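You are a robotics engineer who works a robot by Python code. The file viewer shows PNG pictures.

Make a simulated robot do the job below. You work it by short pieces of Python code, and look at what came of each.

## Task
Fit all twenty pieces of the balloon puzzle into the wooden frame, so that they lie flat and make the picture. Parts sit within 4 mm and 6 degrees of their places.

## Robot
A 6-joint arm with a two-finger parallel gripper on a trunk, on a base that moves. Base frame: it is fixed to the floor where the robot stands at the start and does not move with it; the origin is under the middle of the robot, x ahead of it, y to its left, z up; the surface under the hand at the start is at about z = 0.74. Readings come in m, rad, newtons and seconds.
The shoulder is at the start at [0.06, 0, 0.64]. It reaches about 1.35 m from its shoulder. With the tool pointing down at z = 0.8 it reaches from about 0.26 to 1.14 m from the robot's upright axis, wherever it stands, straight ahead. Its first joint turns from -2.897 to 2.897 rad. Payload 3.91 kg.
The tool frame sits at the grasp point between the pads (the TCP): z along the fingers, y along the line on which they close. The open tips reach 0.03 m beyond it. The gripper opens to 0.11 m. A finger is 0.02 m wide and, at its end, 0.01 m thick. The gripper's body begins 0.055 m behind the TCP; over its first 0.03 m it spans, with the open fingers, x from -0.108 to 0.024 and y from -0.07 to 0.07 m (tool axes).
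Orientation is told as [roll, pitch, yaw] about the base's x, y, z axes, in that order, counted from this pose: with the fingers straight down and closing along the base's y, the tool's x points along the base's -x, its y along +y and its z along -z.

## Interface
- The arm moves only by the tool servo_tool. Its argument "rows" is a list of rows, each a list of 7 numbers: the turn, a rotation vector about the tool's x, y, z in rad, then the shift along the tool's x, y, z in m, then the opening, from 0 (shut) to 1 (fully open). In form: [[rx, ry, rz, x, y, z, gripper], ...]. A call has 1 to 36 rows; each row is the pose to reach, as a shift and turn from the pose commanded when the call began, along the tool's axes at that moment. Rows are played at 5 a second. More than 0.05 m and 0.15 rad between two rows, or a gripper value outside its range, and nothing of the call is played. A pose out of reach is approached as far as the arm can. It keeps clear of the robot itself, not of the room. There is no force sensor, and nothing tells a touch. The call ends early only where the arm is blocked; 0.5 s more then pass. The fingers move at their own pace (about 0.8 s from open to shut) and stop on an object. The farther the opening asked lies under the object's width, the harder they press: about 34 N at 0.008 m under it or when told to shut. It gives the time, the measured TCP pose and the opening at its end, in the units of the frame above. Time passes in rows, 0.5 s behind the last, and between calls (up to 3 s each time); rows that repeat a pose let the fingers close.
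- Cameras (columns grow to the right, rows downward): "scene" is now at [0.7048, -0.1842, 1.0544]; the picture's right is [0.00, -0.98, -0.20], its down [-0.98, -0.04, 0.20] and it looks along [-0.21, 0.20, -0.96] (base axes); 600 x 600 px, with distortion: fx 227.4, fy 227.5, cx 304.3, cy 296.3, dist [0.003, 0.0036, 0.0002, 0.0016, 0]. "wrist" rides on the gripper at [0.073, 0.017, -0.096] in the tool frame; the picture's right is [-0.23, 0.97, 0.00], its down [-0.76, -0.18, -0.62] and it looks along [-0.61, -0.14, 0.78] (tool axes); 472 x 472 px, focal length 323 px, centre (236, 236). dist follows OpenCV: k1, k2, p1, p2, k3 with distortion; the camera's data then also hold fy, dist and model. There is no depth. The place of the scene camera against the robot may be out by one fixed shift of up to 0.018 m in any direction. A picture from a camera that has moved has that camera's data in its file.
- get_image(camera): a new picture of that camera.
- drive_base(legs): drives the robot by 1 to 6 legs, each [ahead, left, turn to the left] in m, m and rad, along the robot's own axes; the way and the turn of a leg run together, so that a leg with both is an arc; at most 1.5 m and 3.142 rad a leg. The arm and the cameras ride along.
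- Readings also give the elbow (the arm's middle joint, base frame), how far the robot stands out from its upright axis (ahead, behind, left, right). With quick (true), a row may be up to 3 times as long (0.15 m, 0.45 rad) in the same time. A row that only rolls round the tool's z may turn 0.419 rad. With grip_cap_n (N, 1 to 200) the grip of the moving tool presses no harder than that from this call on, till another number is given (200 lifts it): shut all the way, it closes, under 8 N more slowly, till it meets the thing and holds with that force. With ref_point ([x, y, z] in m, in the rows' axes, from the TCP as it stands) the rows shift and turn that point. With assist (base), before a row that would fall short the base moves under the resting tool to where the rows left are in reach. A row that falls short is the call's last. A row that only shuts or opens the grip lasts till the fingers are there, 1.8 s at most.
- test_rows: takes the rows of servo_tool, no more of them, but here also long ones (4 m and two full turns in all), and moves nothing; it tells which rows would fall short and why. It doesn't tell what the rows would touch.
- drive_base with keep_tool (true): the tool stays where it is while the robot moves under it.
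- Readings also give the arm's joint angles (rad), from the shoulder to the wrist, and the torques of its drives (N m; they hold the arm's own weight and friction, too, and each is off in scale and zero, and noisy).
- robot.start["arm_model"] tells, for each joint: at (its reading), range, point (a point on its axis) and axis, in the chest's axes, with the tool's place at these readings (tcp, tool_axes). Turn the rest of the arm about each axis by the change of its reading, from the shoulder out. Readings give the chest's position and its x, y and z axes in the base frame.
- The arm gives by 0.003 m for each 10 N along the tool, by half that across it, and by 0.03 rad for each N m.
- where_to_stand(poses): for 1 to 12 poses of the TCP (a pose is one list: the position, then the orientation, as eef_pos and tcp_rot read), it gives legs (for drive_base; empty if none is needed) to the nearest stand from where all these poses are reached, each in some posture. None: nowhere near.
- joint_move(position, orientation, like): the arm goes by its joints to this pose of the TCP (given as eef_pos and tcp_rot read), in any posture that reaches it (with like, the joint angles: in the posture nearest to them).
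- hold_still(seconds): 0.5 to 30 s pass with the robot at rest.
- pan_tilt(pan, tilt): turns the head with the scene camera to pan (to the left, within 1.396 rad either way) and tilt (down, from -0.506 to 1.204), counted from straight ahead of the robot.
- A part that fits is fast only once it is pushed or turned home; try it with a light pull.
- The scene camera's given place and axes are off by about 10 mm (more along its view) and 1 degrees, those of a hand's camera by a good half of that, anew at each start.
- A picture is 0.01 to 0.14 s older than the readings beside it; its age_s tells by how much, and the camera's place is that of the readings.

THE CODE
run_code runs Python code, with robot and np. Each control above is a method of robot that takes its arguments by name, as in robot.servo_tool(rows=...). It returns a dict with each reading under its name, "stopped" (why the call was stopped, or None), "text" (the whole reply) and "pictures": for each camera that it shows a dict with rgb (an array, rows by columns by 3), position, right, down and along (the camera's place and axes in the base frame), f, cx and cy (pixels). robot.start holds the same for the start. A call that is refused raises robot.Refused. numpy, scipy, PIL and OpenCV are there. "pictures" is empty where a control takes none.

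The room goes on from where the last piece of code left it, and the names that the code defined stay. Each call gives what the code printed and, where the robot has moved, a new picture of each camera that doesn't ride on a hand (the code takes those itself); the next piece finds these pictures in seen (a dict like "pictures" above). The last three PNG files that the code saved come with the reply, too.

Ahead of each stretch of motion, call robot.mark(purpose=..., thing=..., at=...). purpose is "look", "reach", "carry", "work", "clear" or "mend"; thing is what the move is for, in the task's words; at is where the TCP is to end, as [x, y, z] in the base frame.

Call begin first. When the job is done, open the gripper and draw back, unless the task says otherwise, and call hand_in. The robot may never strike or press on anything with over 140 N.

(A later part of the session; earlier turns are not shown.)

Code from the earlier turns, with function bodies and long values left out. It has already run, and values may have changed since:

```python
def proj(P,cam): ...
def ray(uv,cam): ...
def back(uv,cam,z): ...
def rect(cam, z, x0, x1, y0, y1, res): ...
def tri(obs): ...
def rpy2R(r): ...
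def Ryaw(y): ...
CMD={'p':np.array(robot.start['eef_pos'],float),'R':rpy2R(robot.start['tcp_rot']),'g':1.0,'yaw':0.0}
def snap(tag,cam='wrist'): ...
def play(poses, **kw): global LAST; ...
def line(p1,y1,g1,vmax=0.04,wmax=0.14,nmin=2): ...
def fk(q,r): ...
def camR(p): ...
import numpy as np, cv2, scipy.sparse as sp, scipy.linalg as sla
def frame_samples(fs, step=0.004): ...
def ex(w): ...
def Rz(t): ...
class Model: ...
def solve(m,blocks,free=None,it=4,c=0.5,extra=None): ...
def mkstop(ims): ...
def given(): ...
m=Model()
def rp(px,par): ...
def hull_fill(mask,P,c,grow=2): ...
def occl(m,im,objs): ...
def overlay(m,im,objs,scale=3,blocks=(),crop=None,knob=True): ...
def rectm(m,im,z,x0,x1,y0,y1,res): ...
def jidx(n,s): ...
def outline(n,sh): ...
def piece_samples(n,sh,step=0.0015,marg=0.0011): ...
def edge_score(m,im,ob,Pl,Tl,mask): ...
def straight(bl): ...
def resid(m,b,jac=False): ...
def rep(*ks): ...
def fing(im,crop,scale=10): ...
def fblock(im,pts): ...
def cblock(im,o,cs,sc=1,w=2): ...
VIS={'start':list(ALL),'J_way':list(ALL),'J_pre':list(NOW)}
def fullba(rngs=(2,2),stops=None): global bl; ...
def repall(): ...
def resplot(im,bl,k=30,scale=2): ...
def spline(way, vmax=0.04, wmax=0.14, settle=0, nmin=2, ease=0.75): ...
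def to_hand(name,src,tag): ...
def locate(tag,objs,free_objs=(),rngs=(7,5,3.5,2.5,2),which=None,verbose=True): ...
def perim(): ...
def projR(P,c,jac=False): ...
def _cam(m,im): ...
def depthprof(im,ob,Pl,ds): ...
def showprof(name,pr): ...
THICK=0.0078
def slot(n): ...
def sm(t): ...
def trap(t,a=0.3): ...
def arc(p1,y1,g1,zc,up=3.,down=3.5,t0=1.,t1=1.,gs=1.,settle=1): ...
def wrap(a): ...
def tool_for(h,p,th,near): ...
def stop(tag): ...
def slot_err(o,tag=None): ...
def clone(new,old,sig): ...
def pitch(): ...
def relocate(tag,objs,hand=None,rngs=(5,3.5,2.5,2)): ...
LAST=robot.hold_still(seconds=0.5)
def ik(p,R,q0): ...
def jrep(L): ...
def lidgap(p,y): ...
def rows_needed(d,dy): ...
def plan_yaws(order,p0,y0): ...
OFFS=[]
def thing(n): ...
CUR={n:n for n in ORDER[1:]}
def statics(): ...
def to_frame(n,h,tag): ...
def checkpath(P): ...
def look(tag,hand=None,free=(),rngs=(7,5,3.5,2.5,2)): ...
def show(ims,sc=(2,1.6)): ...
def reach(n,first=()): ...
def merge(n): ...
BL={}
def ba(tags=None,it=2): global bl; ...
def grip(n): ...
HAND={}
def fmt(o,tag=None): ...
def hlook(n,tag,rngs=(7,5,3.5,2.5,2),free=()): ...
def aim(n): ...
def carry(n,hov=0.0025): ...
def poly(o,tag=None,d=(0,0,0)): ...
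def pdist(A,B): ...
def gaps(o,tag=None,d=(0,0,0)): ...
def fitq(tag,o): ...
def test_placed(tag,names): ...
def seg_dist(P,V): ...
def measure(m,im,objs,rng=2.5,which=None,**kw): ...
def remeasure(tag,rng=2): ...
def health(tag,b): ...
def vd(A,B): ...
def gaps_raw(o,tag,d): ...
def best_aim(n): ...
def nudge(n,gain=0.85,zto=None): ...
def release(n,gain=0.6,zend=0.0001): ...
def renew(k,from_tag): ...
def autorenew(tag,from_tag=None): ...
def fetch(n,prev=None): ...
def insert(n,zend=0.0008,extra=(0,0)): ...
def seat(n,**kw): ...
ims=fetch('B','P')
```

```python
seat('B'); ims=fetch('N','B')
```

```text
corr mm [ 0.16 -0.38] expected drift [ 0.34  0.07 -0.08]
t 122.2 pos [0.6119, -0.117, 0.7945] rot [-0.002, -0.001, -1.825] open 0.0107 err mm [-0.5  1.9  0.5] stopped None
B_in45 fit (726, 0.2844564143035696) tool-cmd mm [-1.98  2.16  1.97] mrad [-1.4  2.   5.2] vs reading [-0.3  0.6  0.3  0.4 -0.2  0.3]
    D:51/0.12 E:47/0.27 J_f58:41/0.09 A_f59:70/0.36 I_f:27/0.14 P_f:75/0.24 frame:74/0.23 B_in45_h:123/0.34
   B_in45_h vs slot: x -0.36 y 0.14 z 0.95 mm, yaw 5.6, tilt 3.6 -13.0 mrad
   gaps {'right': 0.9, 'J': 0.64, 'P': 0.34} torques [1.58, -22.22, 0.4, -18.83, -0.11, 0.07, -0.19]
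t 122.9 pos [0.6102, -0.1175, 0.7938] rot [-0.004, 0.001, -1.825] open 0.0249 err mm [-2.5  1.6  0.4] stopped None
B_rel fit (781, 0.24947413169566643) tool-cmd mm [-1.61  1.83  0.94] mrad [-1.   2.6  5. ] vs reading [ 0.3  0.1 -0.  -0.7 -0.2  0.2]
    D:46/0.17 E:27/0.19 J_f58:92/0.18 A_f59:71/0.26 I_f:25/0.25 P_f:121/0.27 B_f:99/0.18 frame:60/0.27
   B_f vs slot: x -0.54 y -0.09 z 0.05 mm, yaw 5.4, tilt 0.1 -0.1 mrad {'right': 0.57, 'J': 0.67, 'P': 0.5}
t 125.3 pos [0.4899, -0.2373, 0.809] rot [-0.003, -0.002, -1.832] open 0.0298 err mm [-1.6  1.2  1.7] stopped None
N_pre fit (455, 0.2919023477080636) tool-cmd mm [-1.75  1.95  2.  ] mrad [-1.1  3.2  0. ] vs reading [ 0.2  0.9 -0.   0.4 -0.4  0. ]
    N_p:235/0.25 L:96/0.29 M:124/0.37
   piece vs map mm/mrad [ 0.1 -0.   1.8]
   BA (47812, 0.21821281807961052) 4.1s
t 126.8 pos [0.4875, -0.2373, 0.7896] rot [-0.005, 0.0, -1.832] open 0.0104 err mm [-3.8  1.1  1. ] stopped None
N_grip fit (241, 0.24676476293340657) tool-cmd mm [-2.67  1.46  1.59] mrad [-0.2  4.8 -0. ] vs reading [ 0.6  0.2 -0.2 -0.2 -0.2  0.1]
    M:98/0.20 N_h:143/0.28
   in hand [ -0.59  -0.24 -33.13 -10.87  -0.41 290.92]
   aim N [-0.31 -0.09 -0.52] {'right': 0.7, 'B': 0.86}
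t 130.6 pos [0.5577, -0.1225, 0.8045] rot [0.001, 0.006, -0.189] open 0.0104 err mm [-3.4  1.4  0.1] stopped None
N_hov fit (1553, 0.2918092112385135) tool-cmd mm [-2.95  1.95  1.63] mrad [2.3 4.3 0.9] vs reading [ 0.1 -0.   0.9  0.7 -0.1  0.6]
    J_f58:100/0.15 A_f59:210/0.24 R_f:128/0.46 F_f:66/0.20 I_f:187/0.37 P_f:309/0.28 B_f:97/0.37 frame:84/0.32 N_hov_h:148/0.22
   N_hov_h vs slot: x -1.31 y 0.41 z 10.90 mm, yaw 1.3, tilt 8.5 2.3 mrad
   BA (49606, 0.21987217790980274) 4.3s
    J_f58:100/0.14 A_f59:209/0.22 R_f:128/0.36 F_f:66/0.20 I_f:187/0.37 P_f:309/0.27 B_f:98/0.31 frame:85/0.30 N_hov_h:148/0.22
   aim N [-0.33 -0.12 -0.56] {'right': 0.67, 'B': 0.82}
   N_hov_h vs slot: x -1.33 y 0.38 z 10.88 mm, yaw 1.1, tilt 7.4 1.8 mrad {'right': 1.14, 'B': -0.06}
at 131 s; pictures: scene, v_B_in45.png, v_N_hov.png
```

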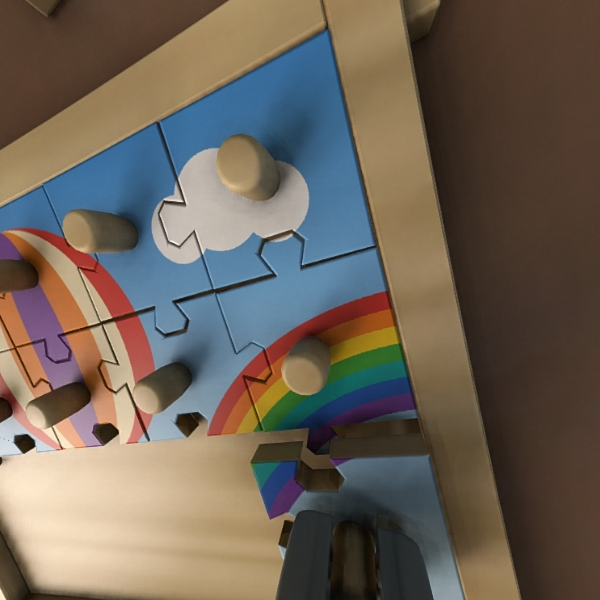

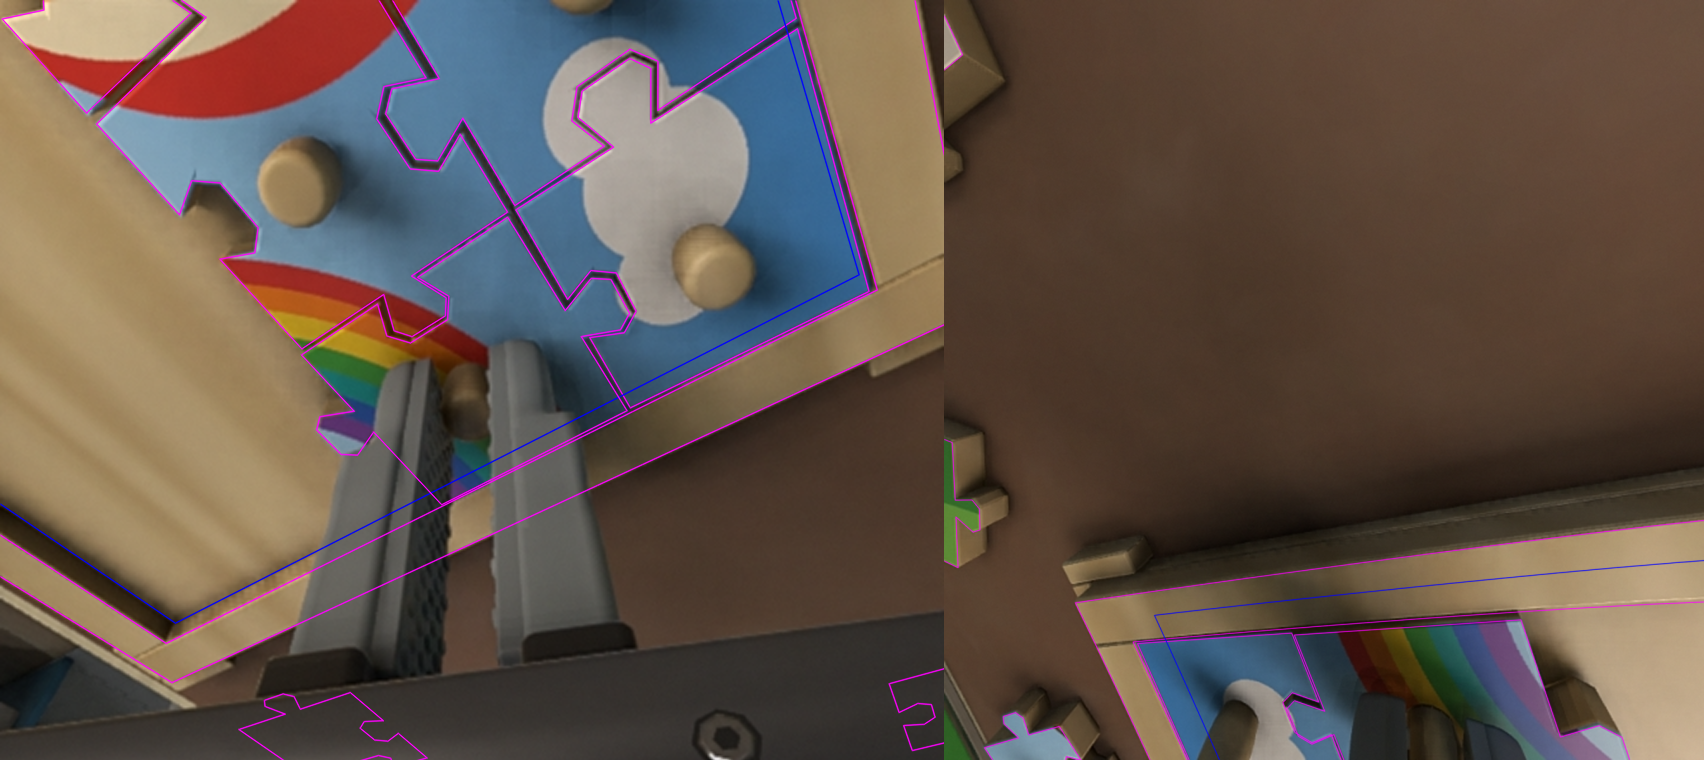

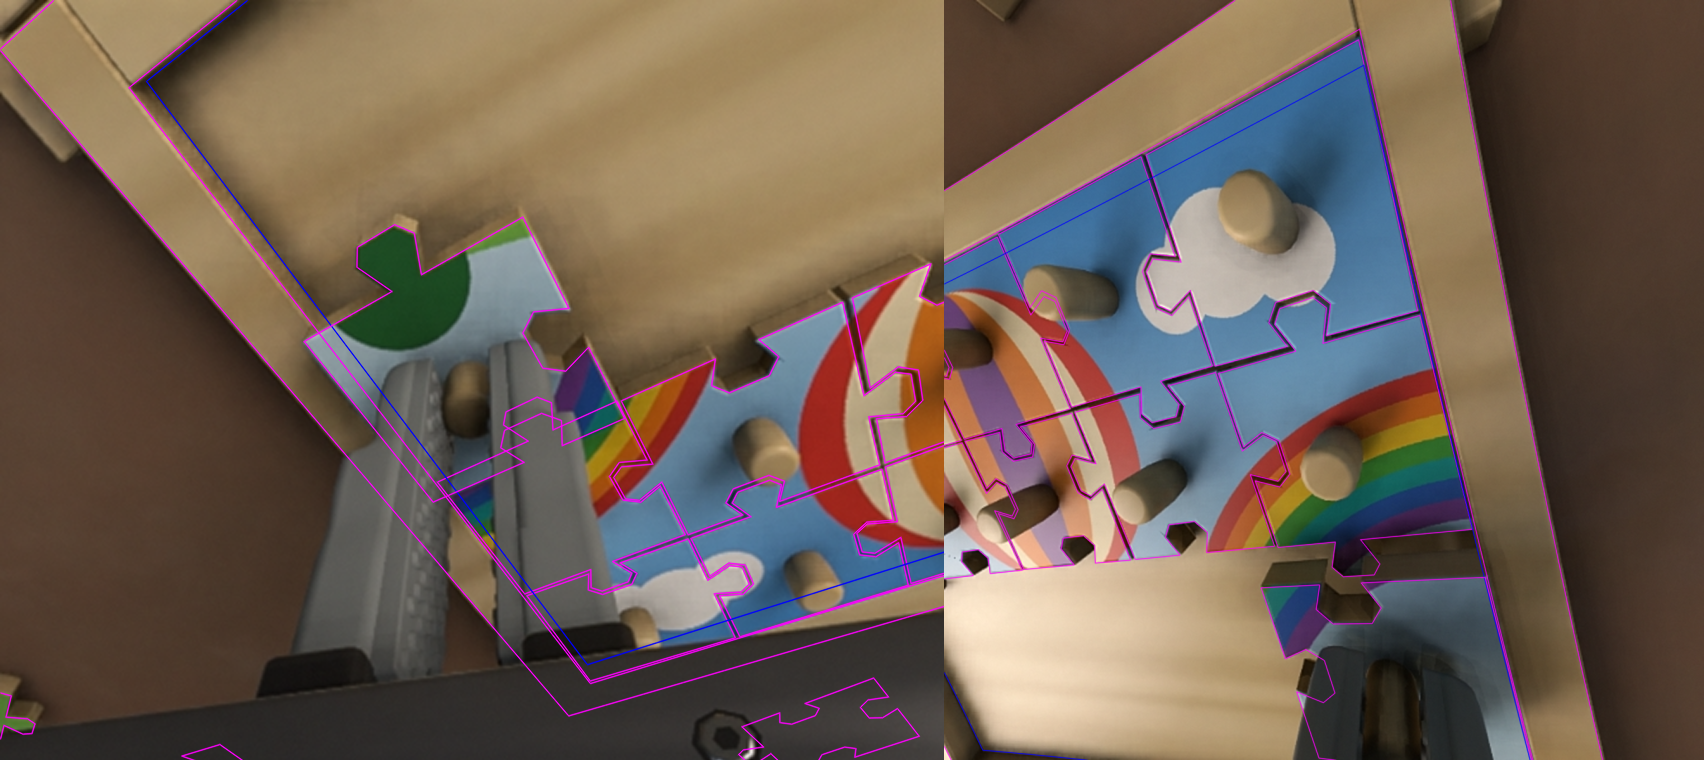

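```python
seat('N',extra=(0.0002,0)); ims=fetch('L','N')
```

```text
corr mm [ 0.46 -0.32] expected drift [0.78 0.01 0.07]
t 132.0 pos [0.5604, -0.1237, 0.7946] rot [0.001, 0.006, -0.189] open 0.0104 err mm [-1.2  0.6  0.3] stopped None
N_in50 fit (1327, 0.3397869289424199) tool-cmd mm [-1.41  2.49  2.03] mrad [1.8 3.6 1.8] vs reading [-0.5  0.4  0.5  0.1 -0.7  0.6]
    J_f58:100/0.27 A_f59:211/0.27 R_f:106/0.27 F_f:25/0.17 I_f:149/0.48 P_f:273/0.38 B_f:47/0.90 frame:41/0.40 N_in50_h:110/0.29
   N_in50_h vs slot: x 0.76 y 0.35 z 1.07 mm, yaw 3.1, tilt 7.2 -0.3 mrad
   gaps {'right': 1.08, 'B': -0.23} torques [0.71, -17.57, 0.82, -19.17, -0.14, -0.04, -0.05]
t 132.6 pos [0.5605, -0.1225, 0.7936] rot [0.003, 0.006, -0.189] open 0.0243 err mm [-0.7  2.1 -0. ] stopped None
N_rel fit (1293, 0.34418528320552016) tool-cmd mm [-1.32  1.98  1.02] mrad [2.9 3.9 1.7] vs reading [ 0.  -0.1  0.  -0.5 -0.3  0.6]
    J_f58:85/0.31 A_f59:173/0.15 R_f:97/0.29 F_f:18/0.23 I_f:140/0.49 P_f:234/0.50 B_f:102/0.47 N_f:118/0.31 frame:42/0.30
   N_f vs slot: x 0.65 y 0.38 z -0.00 mm, yaw 1.9, tilt 0.1 -0.0 mrad {'right': 1.13, 'B': -0.2}
t 136.1 pos [0.6169, -0.3732, 0.8082] rot [-0.003, 0.001, -0.956] open 0.0293 err mm [-0.4  3.7  0.9] stopped None
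L_pre fit (597, 0.23411692835107575) tool-cmd mm [-0.92  3.1   0.74] mrad [-1.4  2.1  3.2] vs reading [-0.   0.3 -0.7  0.4 -0.   0.2]
    L_p:259/0.27 M:74/0.27 H:209/0.18 G:55/0.27
   piece vs map mm/mrad [-0.  -0.1  0.6]
   BA (52824, 0.22313003767258466) 4.8s
t 137.5 pos [0.6155, -0.3755, 0.7905] rot [-0.003, 0.004, -0.957] open 0.0105 err mm [-1.1  2.   1.9] stopped None
L_grip fit (447, 0.2635147165408007) tool-cmd mm [-0.74  2.36  1.53] mrad [1.3 4.7 3. ] vs reading [-0.1  0.3  0.1  0.4  0.3  0.1]
    M:62/0.30 H:180/0.21 L_h:205/0.36
   in hand [   -0.15    -0.02   -33.15     0.99   -11.04 -1554.93]
   aim L [ 0.1  -0.08  0.21] {'P': 0.5, 'N': 0.49}
t 143.2 pos [0.5528, -0.0687, 0.8053] rot [-0.002, -0.002, 1.66] open 0.0105 err mm [-2.7  3.2  0.8] stopped None
L_hov fit (1219, 0.3543586915078475) tool-cmd mm [-2.06  3.05  1.34] mrad [ 3.1 -1.1  1.2] vs reading [-0.  -0.  -0.3  0.2  0.4 -0.2]
    C:34/0.09 J_f58:42/0.19 A_f59:105/0.22 R_f:75/0.47 S_f62:22/0.40 F_f:26/0.37 I_f:87/0.36 P_f:114/0.52 B_f:103/0.63 N_f:107/0.26 frame:201/0.35 L_hov_h:207/0.34
   L_hov_h vs slot: x 0.04 y 1.35 z 10.73 mm, yaw -1.0, tilt 4.6 -3.7 mrad
   renewed    B_f vs slot: x -0.61 y -0.17 z 0.02 mm, yaw 5.5, tilt 0.3 0.2 mrad ->    B_f86 vs slot: x 0.26 y -0.16 z 0.01 mm, yaw -5.6, tilt 0.1 0.0 mrad
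   BA (54491, 0.22379670018562067) 4.8s
    C:34/0.10 J_f58:42/0.15 A_f59:105/0.20 R_f:75/0.38 S_f62:22/0.33 F_f:26/0.21 I_f:86/0.20 P_f:114/0.37 B_f86:103/0.22 N_f:107/0.23 frame:201/0.24 L_hov_h:208/0.28
   aim L [ 0.09 -0.08  0.44] {'P': 0.53, 'N': 0.5}
   L_hov_h vs slot: x 0.02 y 1.35 z 10.74 mm, yaw -0.4, tilt 3.0 -3.6 mrad {'P': -0.78, 'N': -0.07}
at 143 s; pictures: scene, v_N_in50.png, v_L_hov.png
```

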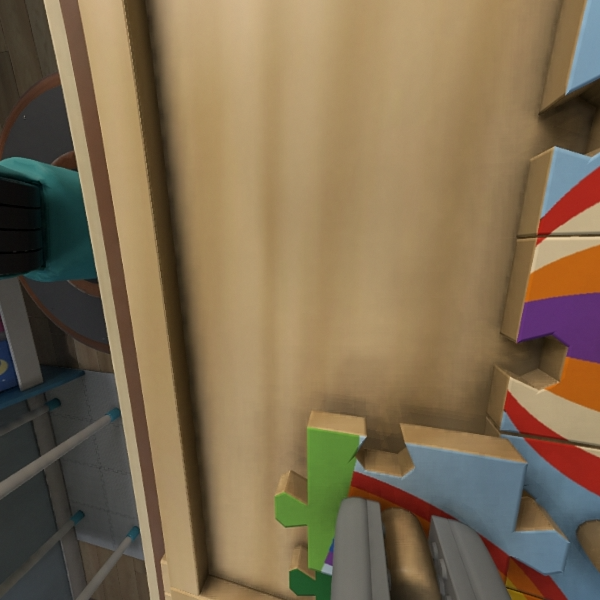

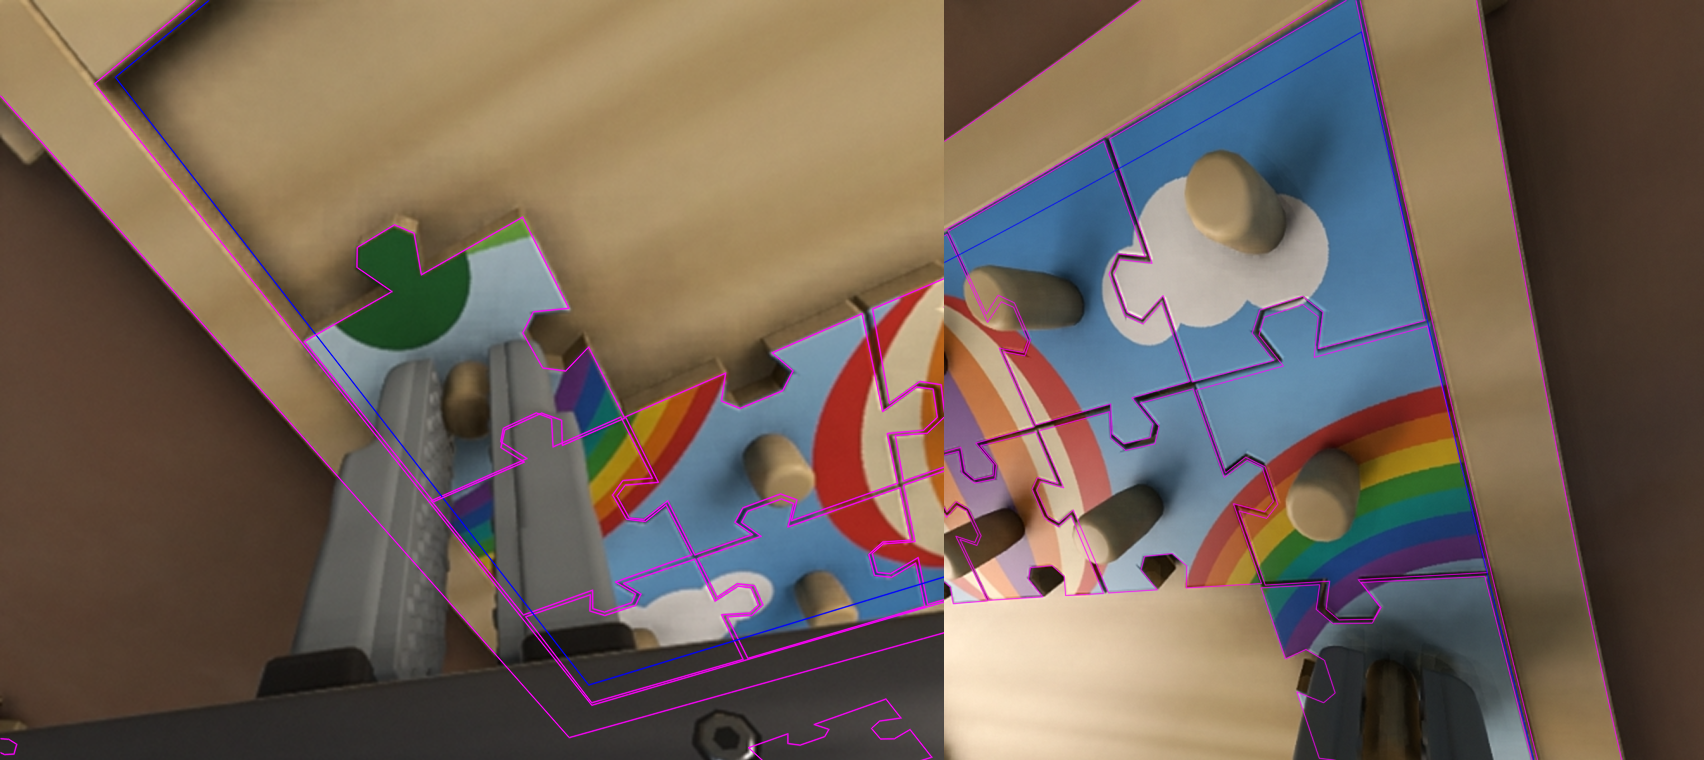

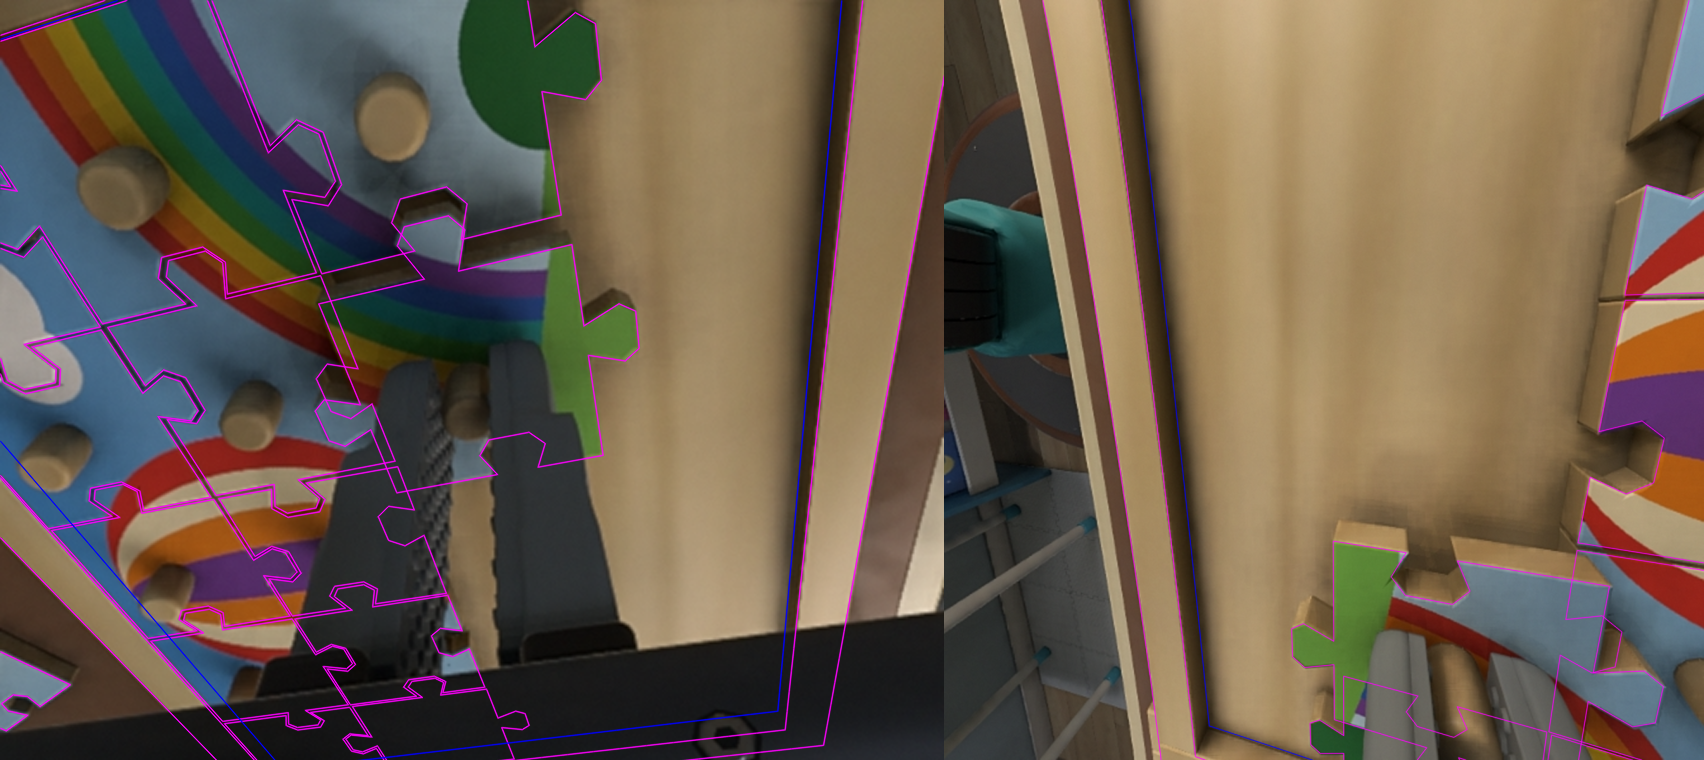

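```python
for t in('N_in50','N_rel'): VIS[t]=['B_f86' if x=='B_f' else x for x in VIS[t]]
renew('P','N_in50'); renew('J','N_in50'); ba(['N_in50','N_rel','L_hov']); ba(['N_in50','N_rel','L_hov'])
for k in 'JAPBN': print(fmt(CUR[k]),gaps(CUR[k]))
best_aim('L'); print(fmt(*HAND['L']))
def insert(n,zend=0.0008,extra=(0,0)):
    h,tag=HAND[n]; p,R,_=m.pose(h,tag); s,th=aim(n); e=p-s; dy=wrap(np.arctan2(R[1,0],R[0,0])-th)
    e[:2]-=THICK*R[:2,2]*0.5
    off=m.tool(tag)[0]-CMD['p']; ss=np.array([-1.8-3*(p[0]-.6),2.1,1.7])*1e-3; drift=np.array([.8,.85,.6])*(ss-off); ep=e+drift
    p0=CMD['p'].copy(); y=CMD['yaw']-0.5*dy; c=np.r_[-ep[:2]+extra,0]; dz=ep[2]-zend; print('   corr mm',np.round(c[:2]*1e3,2),'expected drift',np.round(drift*1e3,2))
    fr=(.12,.4,.8,1) if np.linalg.norm(e[:2])<.0007 and e[2]>.0093 else (.03,.14,.45,.82,1)
    play([(p0+c+[0,0,-dz*f],y,0) for f in fr])
    ims=hlook(n,n+'_in%d'%len(OFFS),rngs=(5,3.5,2.5,2,2)); print('   gaps',gaps(*HAND[n]),'torques',LAST['joint torques']); return ims
def autorenew(tag,from_tag=None,thr=0.45):
    for k,o in list(CUR.items()):
        if '_f' not in o or o not in VIS[tag]: continue
        L=[resid(m,x)[x['w']>0.15] for x in BL[tag] if x['o']==o]
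        if not L: continue
        r=np.concatenate(L)
        if len(r)>=25 and np.median(abs(r))*1.48>thr and sum(o in VIS[t] for t in VIS)>1: renew(k,from_tag or tag)
ims=insert('L'); show(ims)
```

```text
renewed    P_f vs slot: x -0.29 y -0.59 z 0.03 mm, yaw -0.3, tilt 0.5 0.5 mrad ->    P_f87 vs slot: x -0.29 y -0.49 z 0.02 mm, yaw -3.6, tilt 0.2 0.6 mrad
   renewed    J_f58 vs slot: x -0.35 y -0.13 z 0.03 mm, yaw -12.7, tilt 0.5 0.1 mrad ->    J_f88 vs slot: x -0.36 y -0.14 z 0.01 mm, yaw -12.6, tilt 0.0 0.1 mrad
   BA (54518, 0.22256053805795623) 5.1s
   BA (54521, 0.22229705935092461) 4.9s
   J_f88 vs slot: x -0.38 y -0.15 z 0.01 mm, yaw -13.1, tilt 0.0 0.1 mrad {'far': 0.66, 'right': 0.33, 'A': 0.76, 'B': 0.45}
   A_f59 vs slot: x 0.20 y -0.32 z 0.00 mm, yaw 1.5, tilt -0.5 -0.4 mrad {'far': 0.38, 'J': 0.76, 'R': 0.63, 'P': 0.53}
   P_f87 vs slot: x -0.29 y -0.45 z 0.03 mm, yaw -4.3, tilt 0.3 0.5 mrad {'A': 0.53, 'I': 0.68, 'B': 0.34}
   B_f86 vs slot: x 0.18 y -0.23 z 0.02 mm, yaw -4.9, tilt 0.2 0.2 mrad {'right': 0.46, 'J': 0.45, 'P': 0.34, 'N': 0.54}
   N_f vs slot: x 0.63 y 0.39 z 0.02 mm, yaw 1.3, tilt 0.2 -0.1 mrad {'right': 1.16, 'B': 0.54}
   aim L [0.09 0.01 1.27] {'P': 0.62, 'N': 0.57}
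   L_hov_h vs slot: x 0.00 y 1.40 z 10.74 mm, yaw -0.2, tilt 1.9 -4.7 mrad
   corr mm [-0.15 -0.6 ] expected drift [ 0.39 -0.8   0.25]
t 144.6 pos [0.5541, -0.0696, 0.7939] rot [-0.002, -0.002, 1.66] open 0.0105 err mm [-1.3  2.9 -0.4] stopped None
L_in55 fit (1045, 0.48971157170616625) tool-cmd mm [-1.72  2.41  1.2 ] mrad [ 3.2 -0.9  1. ] vs reading [-0.1 -0.9  0.2  0.3  0.5  0.5]
    J_f88:34/0.44 A_f59:103/0.28 R_f:73/0.64 S_f62:18/0.35 I_f:64/0.26 P_f87:103/0.46 B_f86:100/0.54 N_f:69/0.26 frame:171/0.72 L_in55_h:209/0.26
   L_in55_h vs slot: x 0.10 y 0.20 z 0.35 mm, yaw 0.3, tilt 2.5 -9.7 mrad
   gaps {'P': 0.45, 'N': 0.47} torques [1.28, -17.17, 0.52, -19.04, -0.14, 0.22, -0.14]
at 145 s; pictures: scene, v_L_in55.png
```

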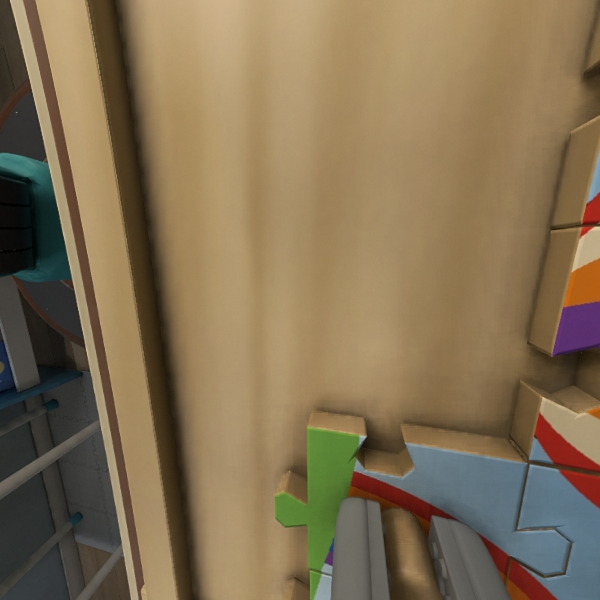

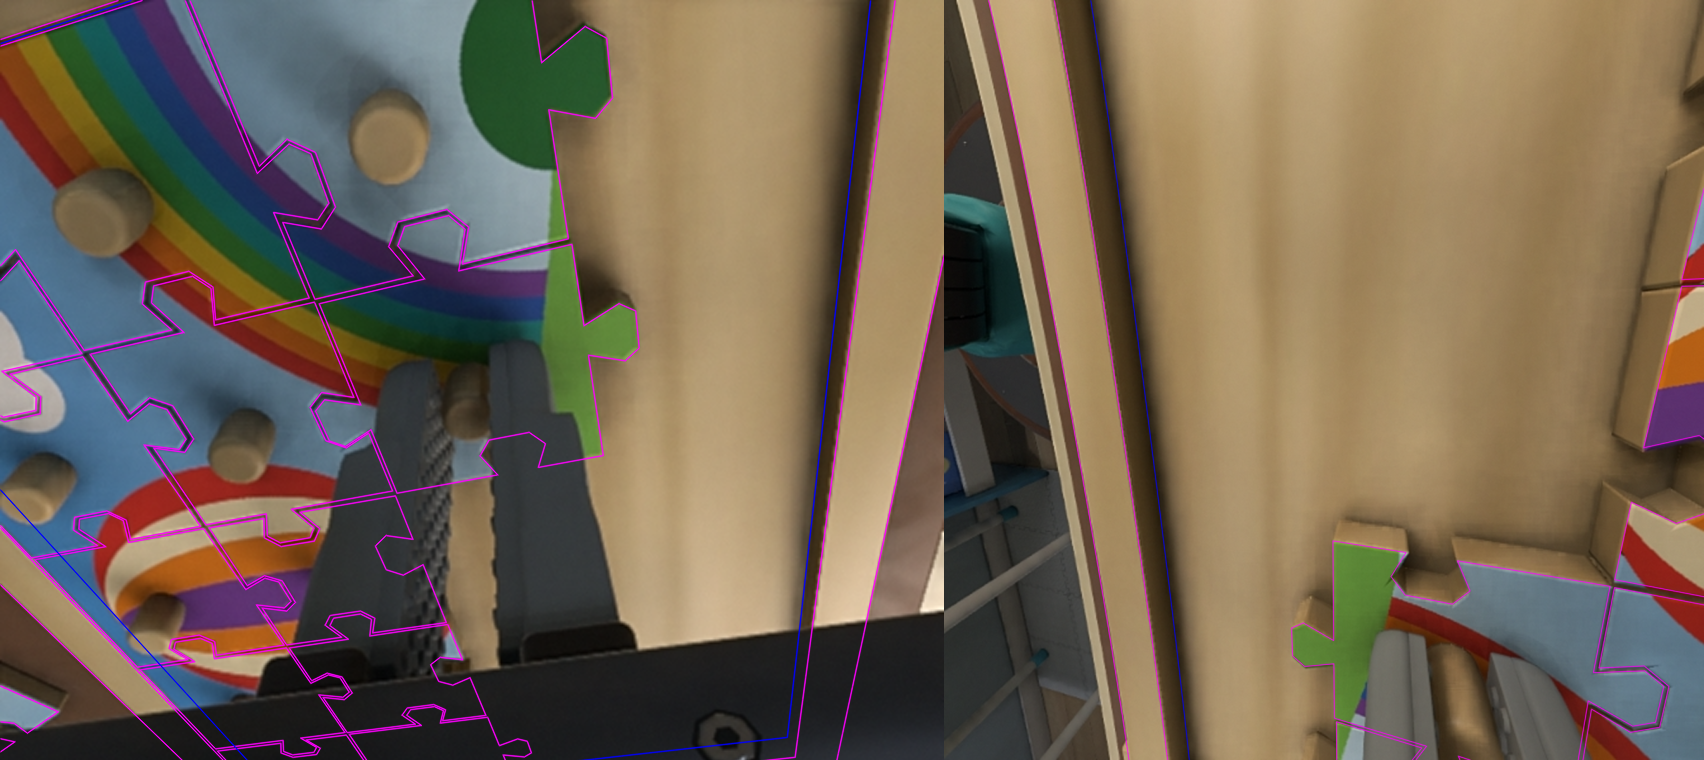

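```python
release('L'); ims=fetch('O','L')
```

```text
t 145.5 pos [0.5539, -0.0698, 0.7938] rot [-0.002, -0.002, 1.66] open 0.0247 err mm [-1.5  2.7 -0.5] stopped None
L_rel fit (1044, 0.36919963689227275) tool-cmd mm [-1.99  2.4   0.96] mrad [3.5 0.2 0.3] vs reading [-0.2 -0.7 -0.   0.6  1.1 -0.3]
    J_f88:32/0.24 A_f59:103/0.20 R_f:48/0.45 F_f:20/0.32 I_f:63/0.22 P_f87:129/0.40 B_f86:98/0.29 N_f:108/0.76 L_f:191/0.23 frame:169/0.64
   L_f vs slot: x -0.15 y 0.24 z 0.03 mm, yaw 0.1, tilt 0.3 -0.0 mrad {'P': 0.41, 'N': 0.28}
   renewed    N_f vs slot: x 0.63 y 0.39 z 0.02 mm, yaw 1.3, tilt 0.2 -0.1 mrad ->    N_f91 vs slot: x 0.53 y 0.31 z 0.02 mm, yaw 3.7, tilt -0.0 0.1 mrad
t 149.6 pos [0.6659, 0.3221, 0.807] rot [-0.001, 0.004, 1.051] open 0.0298 err mm [-1.   3.2 -0.3] stopped None
O_pre fit (373, 0.24073443296692804) tool-cmd mm [-1.55  3.53  0.88] mrad [-1.8 -1.5  3.6] vs reading [-0.3  0.4  0.1  0.5 -1.1 -0. ]
    O_p:249/0.28 Q:124/0.22
   piece vs map mm/mrad [ 0.1  0.1 -0.8]
   BA (56984, 0.22463205687359294) 5.2s
t 151.0 pos [0.6661, 0.321, 0.7911] rot [0.001, 0.006, 1.053] open 0.011 err mm [-0.6  2.8  2.5] stopped None
O_grip fit (289, 0.23742513820395383) tool-cmd mm [-0.91  2.34  2.25] mrad [-3.   2.1  4.6] vs reading [-0.2 -0.4 -0.6  0.  -0.6  0.2]
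    Q:101/0.17 O_h:188/0.30
   in hand [   0.28    0.18  -33.82   -5.46    0.57 1052.79]
   aim O [-0.08  0.04 -2.37] {'I': 0.9, 'L': 0.9}
t 156.3 pos [0.5487, -0.018, 0.8065] rot [0.001, 0.0, -0.95] open 0.011 err mm [-1.1  1.9  1.4] stopped None
O_hov fit (2434, 0.2574762170139447) tool-cmd mm [-1.03  1.64  1.53] mrad [ 2.7 -0.7  2. ] vs reading [-0.3  0.1  0.   1.4  0.3  0.2]
    J_f88:51/0.22 A_f59:172/0.16 R_f:223/0.24 S_f62:166/0.16 T_f:72/0.13 K_f:97/0.26 F_f:274/0.22 I_f:231/0.29 P_f87:185/0.23 B_f86:98/0.31 N_f91:61/0.62 L_f:140/0.37 frame:151/0.24 O_hov_h:187/0.23
   O_hov_h vs slot: x 0.48 y -0.09 z 11.00 mm, yaw 2.7, tilt 2.6 1.9 mrad
   renewed    N_f91 vs slot: x 0.45 y 0.28 z 0.04 mm, yaw 3.7, tilt -0.0 0.1 mrad ->    N_f95 vs slot: x 0.54 y 0.23 z 0.03 mm, yaw 12.2, tilt -0.0 -0.0 mrad
   BA (59707, 0.22478313851794657) 5.3s
    J_f88:51/0.17 A_f59:172/0.15 R_f:223/0.23 S_f62:166/0.15 T_f:72/0.14 K_f:97/0.25 F_f:274/0.21 I_f:231/0.28 P_f87:185/0.19 B_f86:98/0.30 N_f95:62/0.31 L_f:140/0.33 frame:151/0.21 O_hov_h:187/0.22
   aim O [-0.08  0.06 -2.73] {'I': 0.9, 'L': 0.88}
   O_hov_h vs slot: x 0.47 y -0.07 z 11.02 mm, yaw 2.1, tilt 2.8 1.6 mrad {'I': 0.4, 'L': 0.33}
at 156 s; pictures: scene, v_O_hov.png
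```

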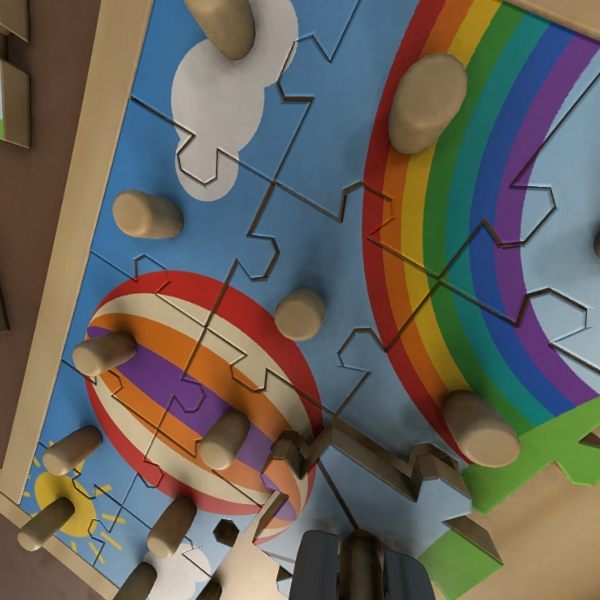

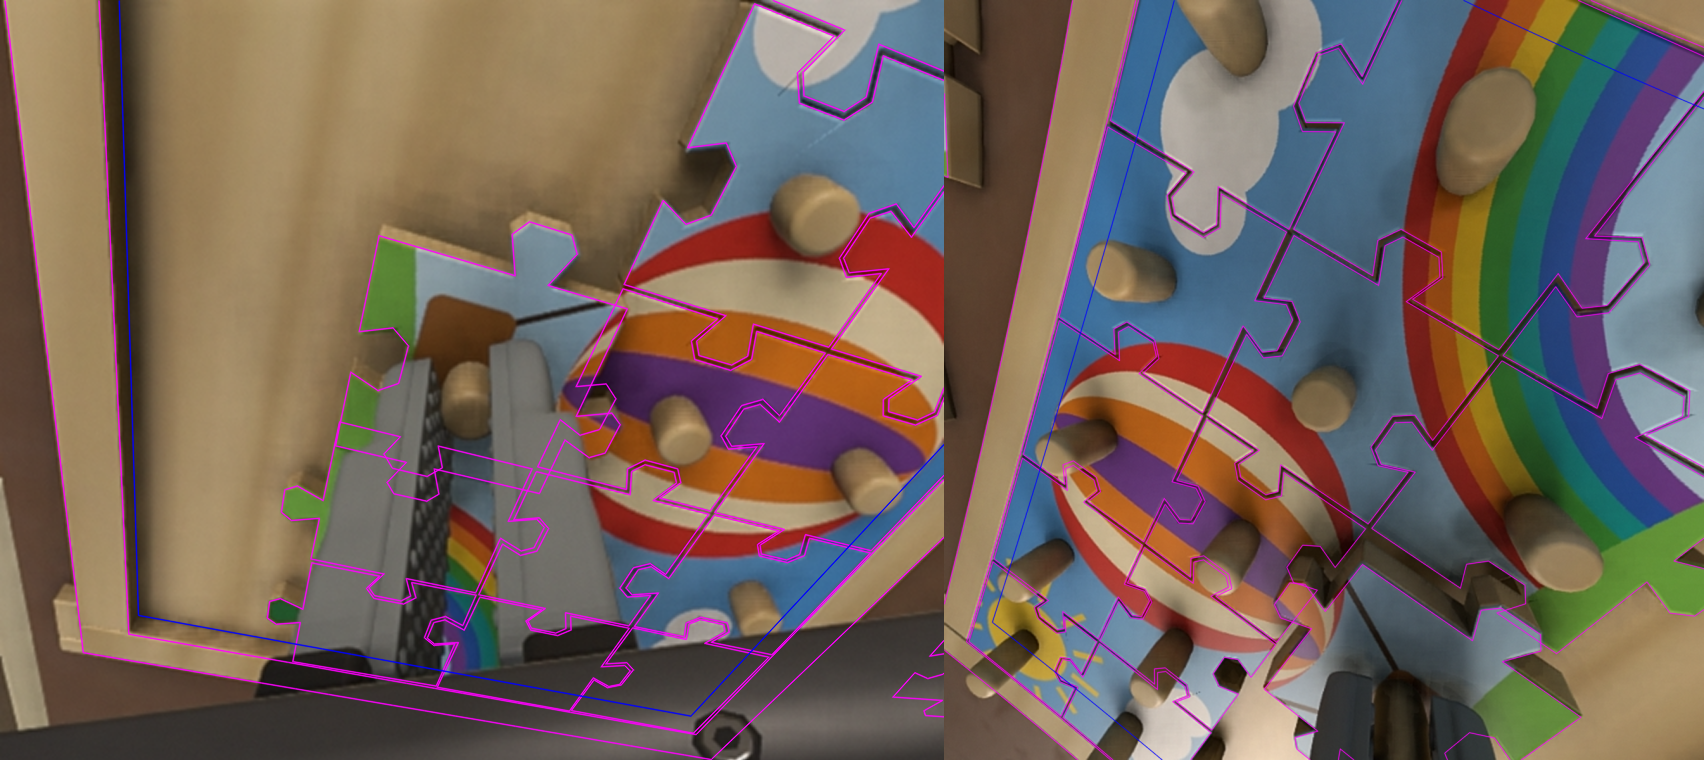

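```python
seat('O'); ims=fetch('D','O')
```

```text
corr mm [-0.07 -0.26] expected drift [-0.49  0.34  0.07]
t 157.5 pos [0.5491, -0.0176, 0.795] rot [-0.001, 0.002, -0.95] open 0.011 err mm [-0.6  2.6  0.2] stopped None
O_in60 fit (2026, 0.39321802935622907) tool-cmd mm [-1.07  1.42  1.65] mrad [2.2 1.5 4.4] vs reading [-0.7 -0.2  0.8  0.8  1.   0.1]
    J_f88:40/0.20 A_f59:176/0.34 R_f:216/0.23 S_f62:141/0.24 T_f:73/0.24 K_f:79/0.45 F_f:239/0.36 I_f:200/0.45 P_f87:181/0.40 B_f86:80/0.68 N_f95:39/0.68 L_f:75/1.47 frame:98/0.88 O_in60_h:184/0.26
   O_in60_h vs slot: x 0.25 y -0.64 z 0.81 mm, yaw 2.2, tilt 3.3 4.3 mrad
   gaps {'I': 0.49, 'L': 0.21} torques [1.03, -16.29, 0.02, -19.21, -0.1, 0.01, -0.28]
t 158.1 pos [0.5486, -0.0173, 0.7949] rot [-0.001, 0.002, -0.95] open 0.0249 err mm [-1.   2.5  0.4] stopped None
O_rel fit (2187, 0.39648190553450763) tool-cmd mm [-1.46  1.81  1.47] mrad [1.9 1.6 3.9] vs reading [-0.7  0.3  0.4  0.5  0.7 -0.4]
    J_f88:38/0.19 A_f59:155/0.27 R_f:206/0.29 S_f62:139/0.19 T_f:71/0.23 K_f:79/0.37 F_f:241/0.35 I_f:230/0.46 P_f87:193/0.39 B_f86:131/0.50 N_f95:58/0.73 L_f:178/1.37 O_f:179/0.31 frame:93/0.95
   O_f vs slot: x 0.40 y -0.08 z 0.10 mm, yaw 0.8, tilt 0.0 0.1 mrad {'I': 0.49, 'L': 0.41}
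   renewed    I_f vs slot: x -0.08 y -0.30 z 0.02 mm, yaw -12.7, tilt 1.2 0.1 mrad ->    I_f98 vs slot: x 0.02 y -0.43 z 0.08 mm, yaw -6.4, tilt 0.4 0.3 mrad
   renewed    B_f86 vs slot: x 0.17 y -0.17 z 0.03 mm, yaw -5.0, tilt 0.3 0.3 mrad ->    B_f99 vs slot: x 0.04 y -0.15 z 0.07 mm, yaw -7.2, tilt -0.2 -0.2 mrad
   renewed    N_f95 vs slot: x 0.52 y 0.22 z 0.04 mm, yaw 12.3, tilt -0.0 -0.0 mrad ->    N_f100 vs slot: x 0.48 y 0.04 z 0.04 mm, yaw 15.9, tilt -0.0 0.0 mrad
   renewed    L_f vs slot: x -0.24 y 0.21 z 0.05 mm, yaw 0.0, tilt 0.6 0.1 mrad ->    L_f101 vs slot: x -0.01 y -0.20 z 0.10 mm, yaw 1.0, tilt 1.3 -0.4 mrad
t 161.3 pos [0.7682, -0.0575, 0.8075] rot [-0.002, 0.001, -0.955] open 0.0299 err mm [-1.   3.6  0.2] stopped None
D_pre fit (472, 0.19395769777854424) tool-cmd mm [-0.1   2.75  0.2 ] mrad [-2.8  1.8  2.9] vs reading [-0.1 -0.3 -0.  -0.1  0.1 -0. ]
    D_p:223/0.19 C:27/0.27 E:50/0.14 frame:24/0.62
   piece vs map mm/mrad [-0.  -0.   0.2]
   BA (64403, 0.22431129461041163) 5.8s
t 162.8 pos [0.7669, -0.0576, 0.7897] rot [0.001, 0.001, -0.958] open 0.0103 err mm [-1.3  3.9  1.1] stopped None
D_grip fit (318, 0.2919727514488649) tool-cmd mm [-0.64  2.97  1.02] mrad [ 0.9 -2.2  2.6] vs reading [-0.1  0.1 -0.1  0.  -0.  -0. ]
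    frame:23/0.16 D_h:179/0.28
   in hand [  -0.15    0.01  -32.3     9.34   -3.85 -326.11]
   aim D [ 0.25 -0.16 -0.85] {'F': 0.8, 'O': 0.78}
t 166.7 pos [0.5432, 0.034, 0.8043] rot [0.0, 0.0, 0.425] open 0.0103 err mm [-2.   2.2  0.7] stopped None
D_hov fit (1498, 0.2677675963062144) tool-cmd mm [-1.37  2.7   2.32] mrad [ 1.7 -0.4 -3. ] vs reading [ 0.3  0.2  0.4  0.1 -0.2  0.1]
    J_f88:32/0.19 A_f59:97/0.34 R_f:42/0.50 S_f62:60/0.35 T_f:57/0.15 K_f:157/0.15 F_f:121/0.37 I_f98:138/0.25 P_f87:104/0.22 L_f101:81/0.20 O_f:143/0.24 frame:149/0.65 D_hov_h:151/0.25
   D_hov_h vs slot: x 1.11 y 0.83 z 11.61 mm, yaw -4.4, tilt 0.9 -11.2 mrad
   renewed    R_f vs slot: x -0.22 y -0.73 z 0.01 mm, yaw 0.8, tilt 0.4 0.4 mrad ->    R_f105 vs slot: x -0.12 y -1.49 z 0.04 mm, yaw 3.5, tilt 0.0 0.0 mrad
   BA (66217, 0.22497412992744092) 5.5s
    J_f88:32/0.20 A_f59:97/0.33 R_f105:42/0.33 S_f62:60/0.26 T_f:57/0.18 K_f:157/0.13 F_f:121/0.36 I_f98:139/0.25 P_f87:103/0.20 L_f101:81/0.15 O_f:143/0.24 frame:149/0.57 D_hov_h:150/0.25
   aim D [ 0.24 -0.13 -1.08] {'F': 0.8, 'O': 0.78}
   D_hov_h vs slot: x 1.10 y 0.83 z 11.59 mm, yaw -4.0, tilt 1.1 -11.0 mrad {'F': -0.29, 'O': 0.04}
at 167 s; pictures: scene, v_O_in60.png, v_D_hov.png
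```

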